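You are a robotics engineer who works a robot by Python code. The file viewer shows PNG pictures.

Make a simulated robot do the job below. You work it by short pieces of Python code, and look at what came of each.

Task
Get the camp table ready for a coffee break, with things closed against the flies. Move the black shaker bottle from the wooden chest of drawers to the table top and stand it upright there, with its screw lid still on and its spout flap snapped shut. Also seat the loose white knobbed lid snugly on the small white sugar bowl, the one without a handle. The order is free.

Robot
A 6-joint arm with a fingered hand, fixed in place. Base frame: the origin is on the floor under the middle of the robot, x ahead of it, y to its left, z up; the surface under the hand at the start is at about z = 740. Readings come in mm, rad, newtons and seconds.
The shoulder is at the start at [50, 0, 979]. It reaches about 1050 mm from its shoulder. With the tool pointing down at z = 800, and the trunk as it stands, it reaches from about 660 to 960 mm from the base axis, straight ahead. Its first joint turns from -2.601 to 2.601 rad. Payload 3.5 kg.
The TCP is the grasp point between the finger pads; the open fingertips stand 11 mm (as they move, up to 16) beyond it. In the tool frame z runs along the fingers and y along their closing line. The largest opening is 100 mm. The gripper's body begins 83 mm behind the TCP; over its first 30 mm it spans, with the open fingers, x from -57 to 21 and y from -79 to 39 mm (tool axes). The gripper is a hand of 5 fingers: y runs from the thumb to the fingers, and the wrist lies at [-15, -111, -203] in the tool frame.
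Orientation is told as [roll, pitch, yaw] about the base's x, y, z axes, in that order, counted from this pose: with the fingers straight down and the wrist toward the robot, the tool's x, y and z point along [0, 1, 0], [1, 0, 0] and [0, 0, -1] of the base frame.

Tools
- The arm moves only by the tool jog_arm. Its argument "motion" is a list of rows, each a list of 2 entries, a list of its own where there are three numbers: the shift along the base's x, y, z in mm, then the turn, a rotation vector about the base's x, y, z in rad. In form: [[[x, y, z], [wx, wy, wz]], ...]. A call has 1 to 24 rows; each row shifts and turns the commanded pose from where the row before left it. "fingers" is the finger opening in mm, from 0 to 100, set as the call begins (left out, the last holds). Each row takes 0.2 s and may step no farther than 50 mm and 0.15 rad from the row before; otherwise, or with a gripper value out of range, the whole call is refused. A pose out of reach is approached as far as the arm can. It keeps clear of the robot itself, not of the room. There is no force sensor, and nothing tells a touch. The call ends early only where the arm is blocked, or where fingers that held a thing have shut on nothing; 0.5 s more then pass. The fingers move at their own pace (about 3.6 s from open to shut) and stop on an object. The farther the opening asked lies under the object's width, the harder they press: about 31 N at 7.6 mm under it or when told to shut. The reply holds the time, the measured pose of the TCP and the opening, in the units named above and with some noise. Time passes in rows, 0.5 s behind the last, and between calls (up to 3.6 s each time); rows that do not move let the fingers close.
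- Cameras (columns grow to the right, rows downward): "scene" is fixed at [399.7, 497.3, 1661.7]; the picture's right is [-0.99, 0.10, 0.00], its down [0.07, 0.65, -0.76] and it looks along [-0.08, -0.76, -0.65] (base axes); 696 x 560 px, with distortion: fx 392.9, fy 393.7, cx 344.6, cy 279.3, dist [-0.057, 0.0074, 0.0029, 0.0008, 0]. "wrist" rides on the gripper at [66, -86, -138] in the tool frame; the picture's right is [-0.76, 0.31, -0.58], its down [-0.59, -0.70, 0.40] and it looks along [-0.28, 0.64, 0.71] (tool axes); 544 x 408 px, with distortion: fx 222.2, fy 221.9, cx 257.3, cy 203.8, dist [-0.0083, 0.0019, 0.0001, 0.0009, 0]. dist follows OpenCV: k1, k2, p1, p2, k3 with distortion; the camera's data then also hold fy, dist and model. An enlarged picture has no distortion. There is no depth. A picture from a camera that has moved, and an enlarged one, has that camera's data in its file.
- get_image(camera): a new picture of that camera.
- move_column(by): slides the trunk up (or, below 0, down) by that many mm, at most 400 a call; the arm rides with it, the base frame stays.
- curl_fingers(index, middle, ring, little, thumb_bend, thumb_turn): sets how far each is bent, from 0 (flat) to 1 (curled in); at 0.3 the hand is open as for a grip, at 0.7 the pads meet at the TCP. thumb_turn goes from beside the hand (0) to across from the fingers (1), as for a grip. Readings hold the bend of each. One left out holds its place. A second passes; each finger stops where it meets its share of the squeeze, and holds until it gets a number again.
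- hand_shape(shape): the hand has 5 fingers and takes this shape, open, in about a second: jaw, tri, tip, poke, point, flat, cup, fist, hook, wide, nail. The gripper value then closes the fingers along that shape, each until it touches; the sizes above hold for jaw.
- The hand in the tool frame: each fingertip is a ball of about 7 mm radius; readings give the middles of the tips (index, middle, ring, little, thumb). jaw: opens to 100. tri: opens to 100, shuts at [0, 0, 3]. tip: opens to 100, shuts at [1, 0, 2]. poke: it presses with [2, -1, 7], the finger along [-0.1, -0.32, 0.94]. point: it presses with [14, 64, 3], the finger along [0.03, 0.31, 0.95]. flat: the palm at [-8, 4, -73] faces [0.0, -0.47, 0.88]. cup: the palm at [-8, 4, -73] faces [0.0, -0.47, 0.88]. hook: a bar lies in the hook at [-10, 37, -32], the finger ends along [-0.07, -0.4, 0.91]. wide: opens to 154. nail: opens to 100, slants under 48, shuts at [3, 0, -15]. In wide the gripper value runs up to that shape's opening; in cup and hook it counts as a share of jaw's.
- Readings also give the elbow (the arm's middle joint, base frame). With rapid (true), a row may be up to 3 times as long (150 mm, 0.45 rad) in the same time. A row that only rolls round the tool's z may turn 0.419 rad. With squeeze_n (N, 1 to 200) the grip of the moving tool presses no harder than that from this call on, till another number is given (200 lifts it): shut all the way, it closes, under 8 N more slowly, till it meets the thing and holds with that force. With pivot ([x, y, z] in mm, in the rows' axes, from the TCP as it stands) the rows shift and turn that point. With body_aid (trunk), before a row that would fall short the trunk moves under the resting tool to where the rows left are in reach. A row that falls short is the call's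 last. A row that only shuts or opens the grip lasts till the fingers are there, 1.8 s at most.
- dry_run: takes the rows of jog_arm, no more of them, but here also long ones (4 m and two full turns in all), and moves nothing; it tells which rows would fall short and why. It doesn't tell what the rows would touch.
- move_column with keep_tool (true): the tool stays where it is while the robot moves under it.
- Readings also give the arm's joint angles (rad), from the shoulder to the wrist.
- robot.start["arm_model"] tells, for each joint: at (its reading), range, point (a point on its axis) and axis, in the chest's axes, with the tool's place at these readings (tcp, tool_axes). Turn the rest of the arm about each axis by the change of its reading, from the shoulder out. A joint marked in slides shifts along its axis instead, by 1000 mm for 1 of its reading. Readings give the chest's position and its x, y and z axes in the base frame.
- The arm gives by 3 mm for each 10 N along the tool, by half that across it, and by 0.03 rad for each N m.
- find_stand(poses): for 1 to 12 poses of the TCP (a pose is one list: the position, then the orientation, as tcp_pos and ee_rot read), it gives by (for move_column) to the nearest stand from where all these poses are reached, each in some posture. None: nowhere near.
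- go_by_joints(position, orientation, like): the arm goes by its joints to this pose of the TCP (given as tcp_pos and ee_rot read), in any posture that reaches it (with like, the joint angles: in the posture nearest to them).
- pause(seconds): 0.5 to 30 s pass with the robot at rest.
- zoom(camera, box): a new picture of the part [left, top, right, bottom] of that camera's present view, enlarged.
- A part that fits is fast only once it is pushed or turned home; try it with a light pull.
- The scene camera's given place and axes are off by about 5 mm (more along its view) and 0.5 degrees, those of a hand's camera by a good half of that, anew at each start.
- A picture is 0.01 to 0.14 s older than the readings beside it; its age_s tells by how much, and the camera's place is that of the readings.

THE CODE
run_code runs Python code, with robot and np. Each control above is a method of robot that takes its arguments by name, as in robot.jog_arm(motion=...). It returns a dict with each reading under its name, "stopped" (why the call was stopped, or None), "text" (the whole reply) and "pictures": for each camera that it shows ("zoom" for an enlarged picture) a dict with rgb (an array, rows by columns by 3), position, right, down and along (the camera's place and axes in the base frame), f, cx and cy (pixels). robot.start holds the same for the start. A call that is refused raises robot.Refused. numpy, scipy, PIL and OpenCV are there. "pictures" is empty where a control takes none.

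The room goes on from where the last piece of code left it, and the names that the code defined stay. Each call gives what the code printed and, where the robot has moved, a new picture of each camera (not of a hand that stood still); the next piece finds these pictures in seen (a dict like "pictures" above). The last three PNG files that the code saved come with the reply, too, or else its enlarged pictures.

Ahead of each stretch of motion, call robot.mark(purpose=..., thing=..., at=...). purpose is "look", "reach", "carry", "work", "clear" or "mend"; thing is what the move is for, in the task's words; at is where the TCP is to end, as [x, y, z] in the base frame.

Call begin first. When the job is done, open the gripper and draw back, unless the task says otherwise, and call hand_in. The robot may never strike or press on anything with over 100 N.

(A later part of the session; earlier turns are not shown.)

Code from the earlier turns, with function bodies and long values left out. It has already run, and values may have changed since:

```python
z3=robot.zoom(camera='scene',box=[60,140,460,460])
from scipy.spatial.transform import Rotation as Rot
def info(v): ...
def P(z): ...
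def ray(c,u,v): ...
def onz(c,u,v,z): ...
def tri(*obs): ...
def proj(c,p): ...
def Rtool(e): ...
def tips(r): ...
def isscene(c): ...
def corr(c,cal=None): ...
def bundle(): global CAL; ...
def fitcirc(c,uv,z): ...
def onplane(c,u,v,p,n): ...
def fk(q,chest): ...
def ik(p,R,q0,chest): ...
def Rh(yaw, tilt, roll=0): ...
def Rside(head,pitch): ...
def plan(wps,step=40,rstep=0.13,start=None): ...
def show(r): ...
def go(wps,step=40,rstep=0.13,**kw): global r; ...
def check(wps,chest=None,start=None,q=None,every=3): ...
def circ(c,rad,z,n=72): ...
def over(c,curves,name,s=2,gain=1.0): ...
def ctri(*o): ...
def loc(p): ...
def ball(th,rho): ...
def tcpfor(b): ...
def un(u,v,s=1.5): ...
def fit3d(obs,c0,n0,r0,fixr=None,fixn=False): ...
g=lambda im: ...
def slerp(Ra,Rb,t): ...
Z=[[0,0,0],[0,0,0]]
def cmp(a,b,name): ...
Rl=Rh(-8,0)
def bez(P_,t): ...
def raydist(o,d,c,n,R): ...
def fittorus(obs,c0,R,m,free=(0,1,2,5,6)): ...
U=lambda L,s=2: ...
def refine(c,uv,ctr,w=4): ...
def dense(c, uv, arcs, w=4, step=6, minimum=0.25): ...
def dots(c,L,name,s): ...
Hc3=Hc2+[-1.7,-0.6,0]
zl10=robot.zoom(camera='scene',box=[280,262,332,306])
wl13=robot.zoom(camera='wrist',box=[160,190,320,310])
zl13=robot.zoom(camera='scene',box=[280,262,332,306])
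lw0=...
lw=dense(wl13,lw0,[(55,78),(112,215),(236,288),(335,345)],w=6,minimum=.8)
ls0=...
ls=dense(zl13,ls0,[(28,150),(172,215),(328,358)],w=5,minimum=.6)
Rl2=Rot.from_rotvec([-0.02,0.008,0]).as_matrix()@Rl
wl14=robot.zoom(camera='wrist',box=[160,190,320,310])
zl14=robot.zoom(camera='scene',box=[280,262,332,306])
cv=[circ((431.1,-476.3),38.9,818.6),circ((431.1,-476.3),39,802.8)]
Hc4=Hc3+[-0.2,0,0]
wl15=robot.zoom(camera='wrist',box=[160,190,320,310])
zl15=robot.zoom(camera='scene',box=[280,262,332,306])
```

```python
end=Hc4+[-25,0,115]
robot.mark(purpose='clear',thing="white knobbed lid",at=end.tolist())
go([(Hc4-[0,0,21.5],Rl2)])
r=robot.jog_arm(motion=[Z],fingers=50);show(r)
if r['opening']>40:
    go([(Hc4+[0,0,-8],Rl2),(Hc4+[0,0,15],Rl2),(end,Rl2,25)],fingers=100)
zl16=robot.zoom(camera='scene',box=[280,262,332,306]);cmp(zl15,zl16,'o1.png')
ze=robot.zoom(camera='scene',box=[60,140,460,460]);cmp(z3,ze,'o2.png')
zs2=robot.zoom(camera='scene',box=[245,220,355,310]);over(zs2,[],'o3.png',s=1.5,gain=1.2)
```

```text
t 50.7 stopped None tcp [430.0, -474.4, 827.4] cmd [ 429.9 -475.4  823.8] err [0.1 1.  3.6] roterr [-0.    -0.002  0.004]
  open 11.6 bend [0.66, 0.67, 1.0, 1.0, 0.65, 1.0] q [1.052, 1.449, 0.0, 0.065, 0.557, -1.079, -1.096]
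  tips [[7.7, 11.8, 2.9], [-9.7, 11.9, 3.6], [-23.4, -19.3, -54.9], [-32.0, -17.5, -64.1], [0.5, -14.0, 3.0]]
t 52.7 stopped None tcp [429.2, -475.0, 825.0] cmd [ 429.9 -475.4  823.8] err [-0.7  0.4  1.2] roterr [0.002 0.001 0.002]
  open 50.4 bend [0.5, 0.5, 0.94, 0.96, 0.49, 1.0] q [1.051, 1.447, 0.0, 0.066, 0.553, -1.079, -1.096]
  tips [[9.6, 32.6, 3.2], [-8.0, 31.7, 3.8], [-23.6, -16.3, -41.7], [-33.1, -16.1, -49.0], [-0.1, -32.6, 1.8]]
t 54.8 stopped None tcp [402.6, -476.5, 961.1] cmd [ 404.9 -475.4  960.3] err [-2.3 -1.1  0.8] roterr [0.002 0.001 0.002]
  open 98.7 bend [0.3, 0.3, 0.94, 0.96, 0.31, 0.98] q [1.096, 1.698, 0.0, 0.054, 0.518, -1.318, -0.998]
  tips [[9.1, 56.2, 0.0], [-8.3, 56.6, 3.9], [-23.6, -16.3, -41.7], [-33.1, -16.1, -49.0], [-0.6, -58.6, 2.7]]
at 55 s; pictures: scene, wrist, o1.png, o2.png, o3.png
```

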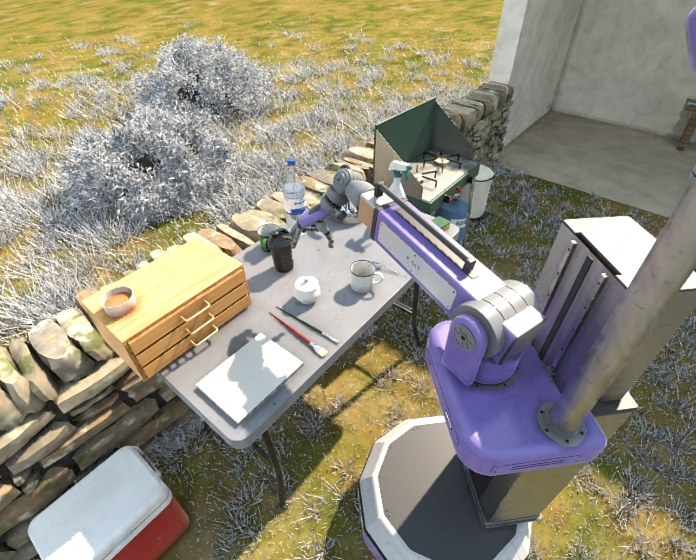

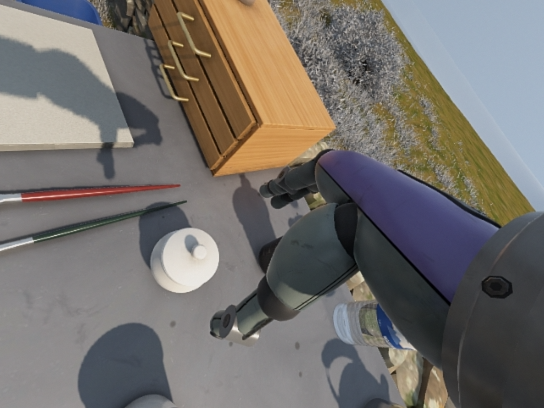

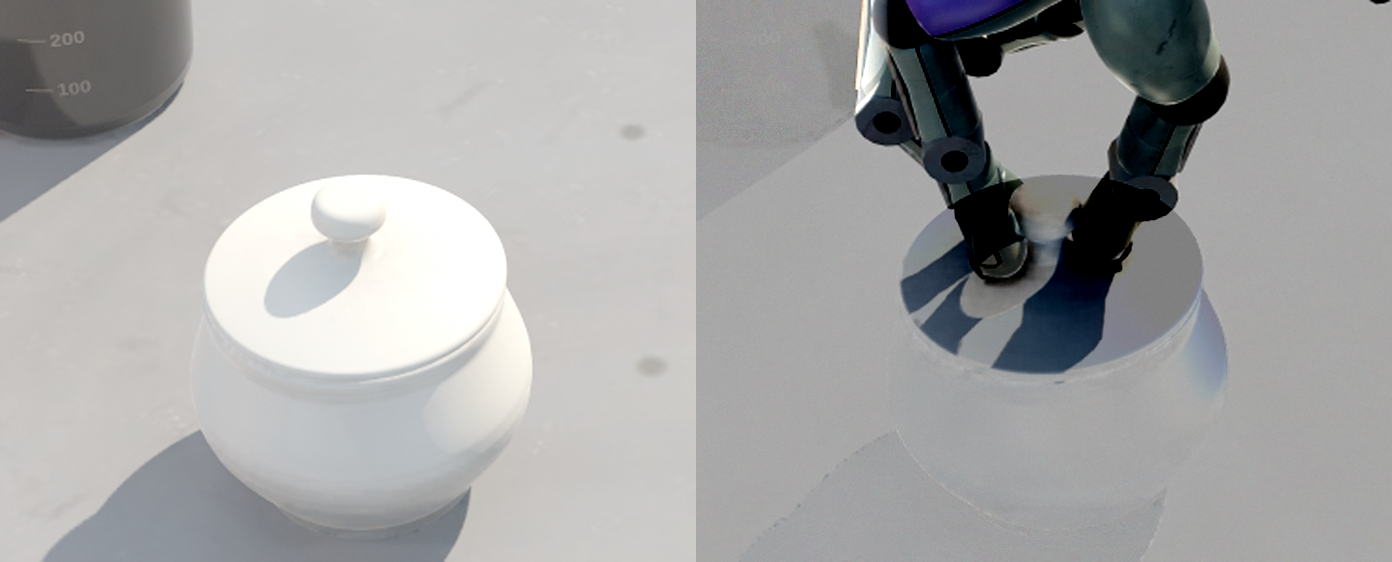

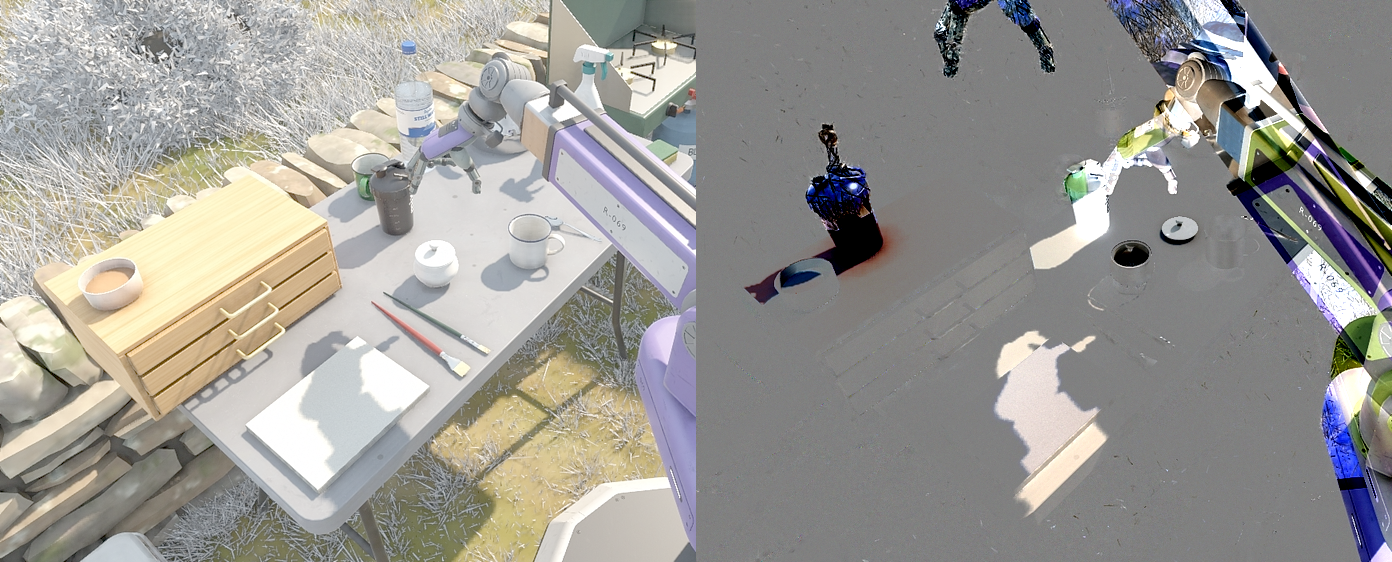

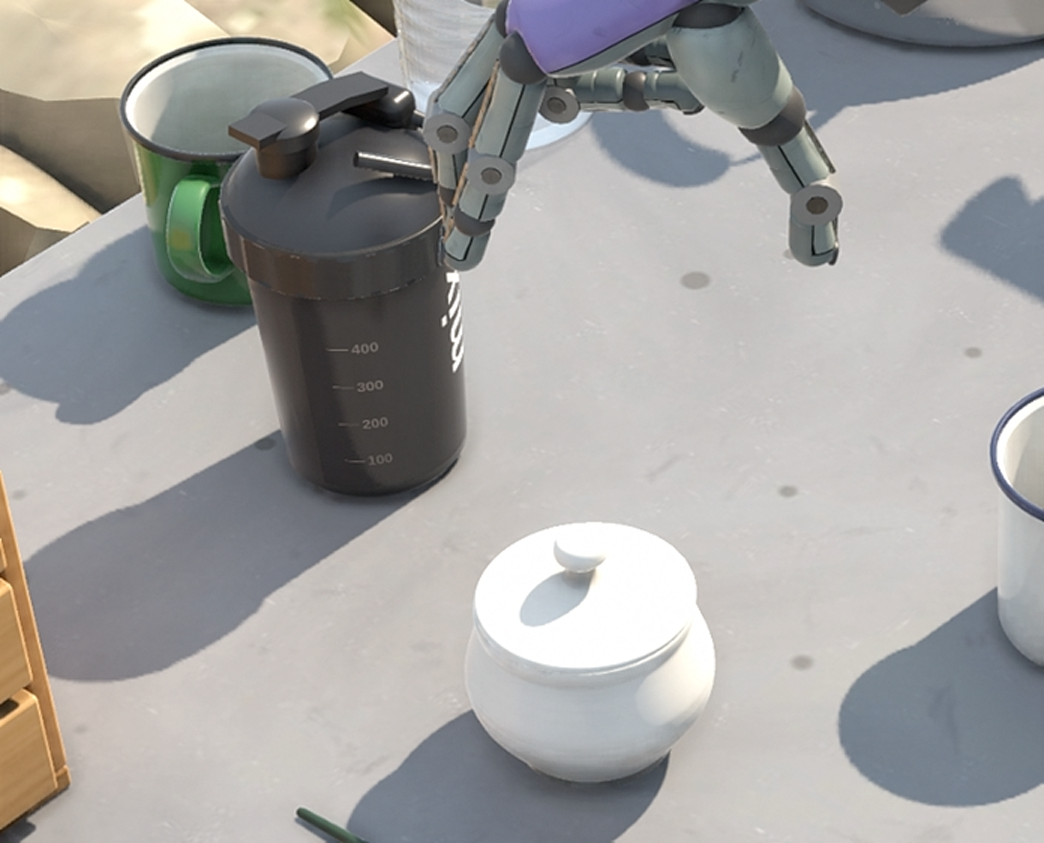

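Request:
hand_in()

```text
Handed in.
```

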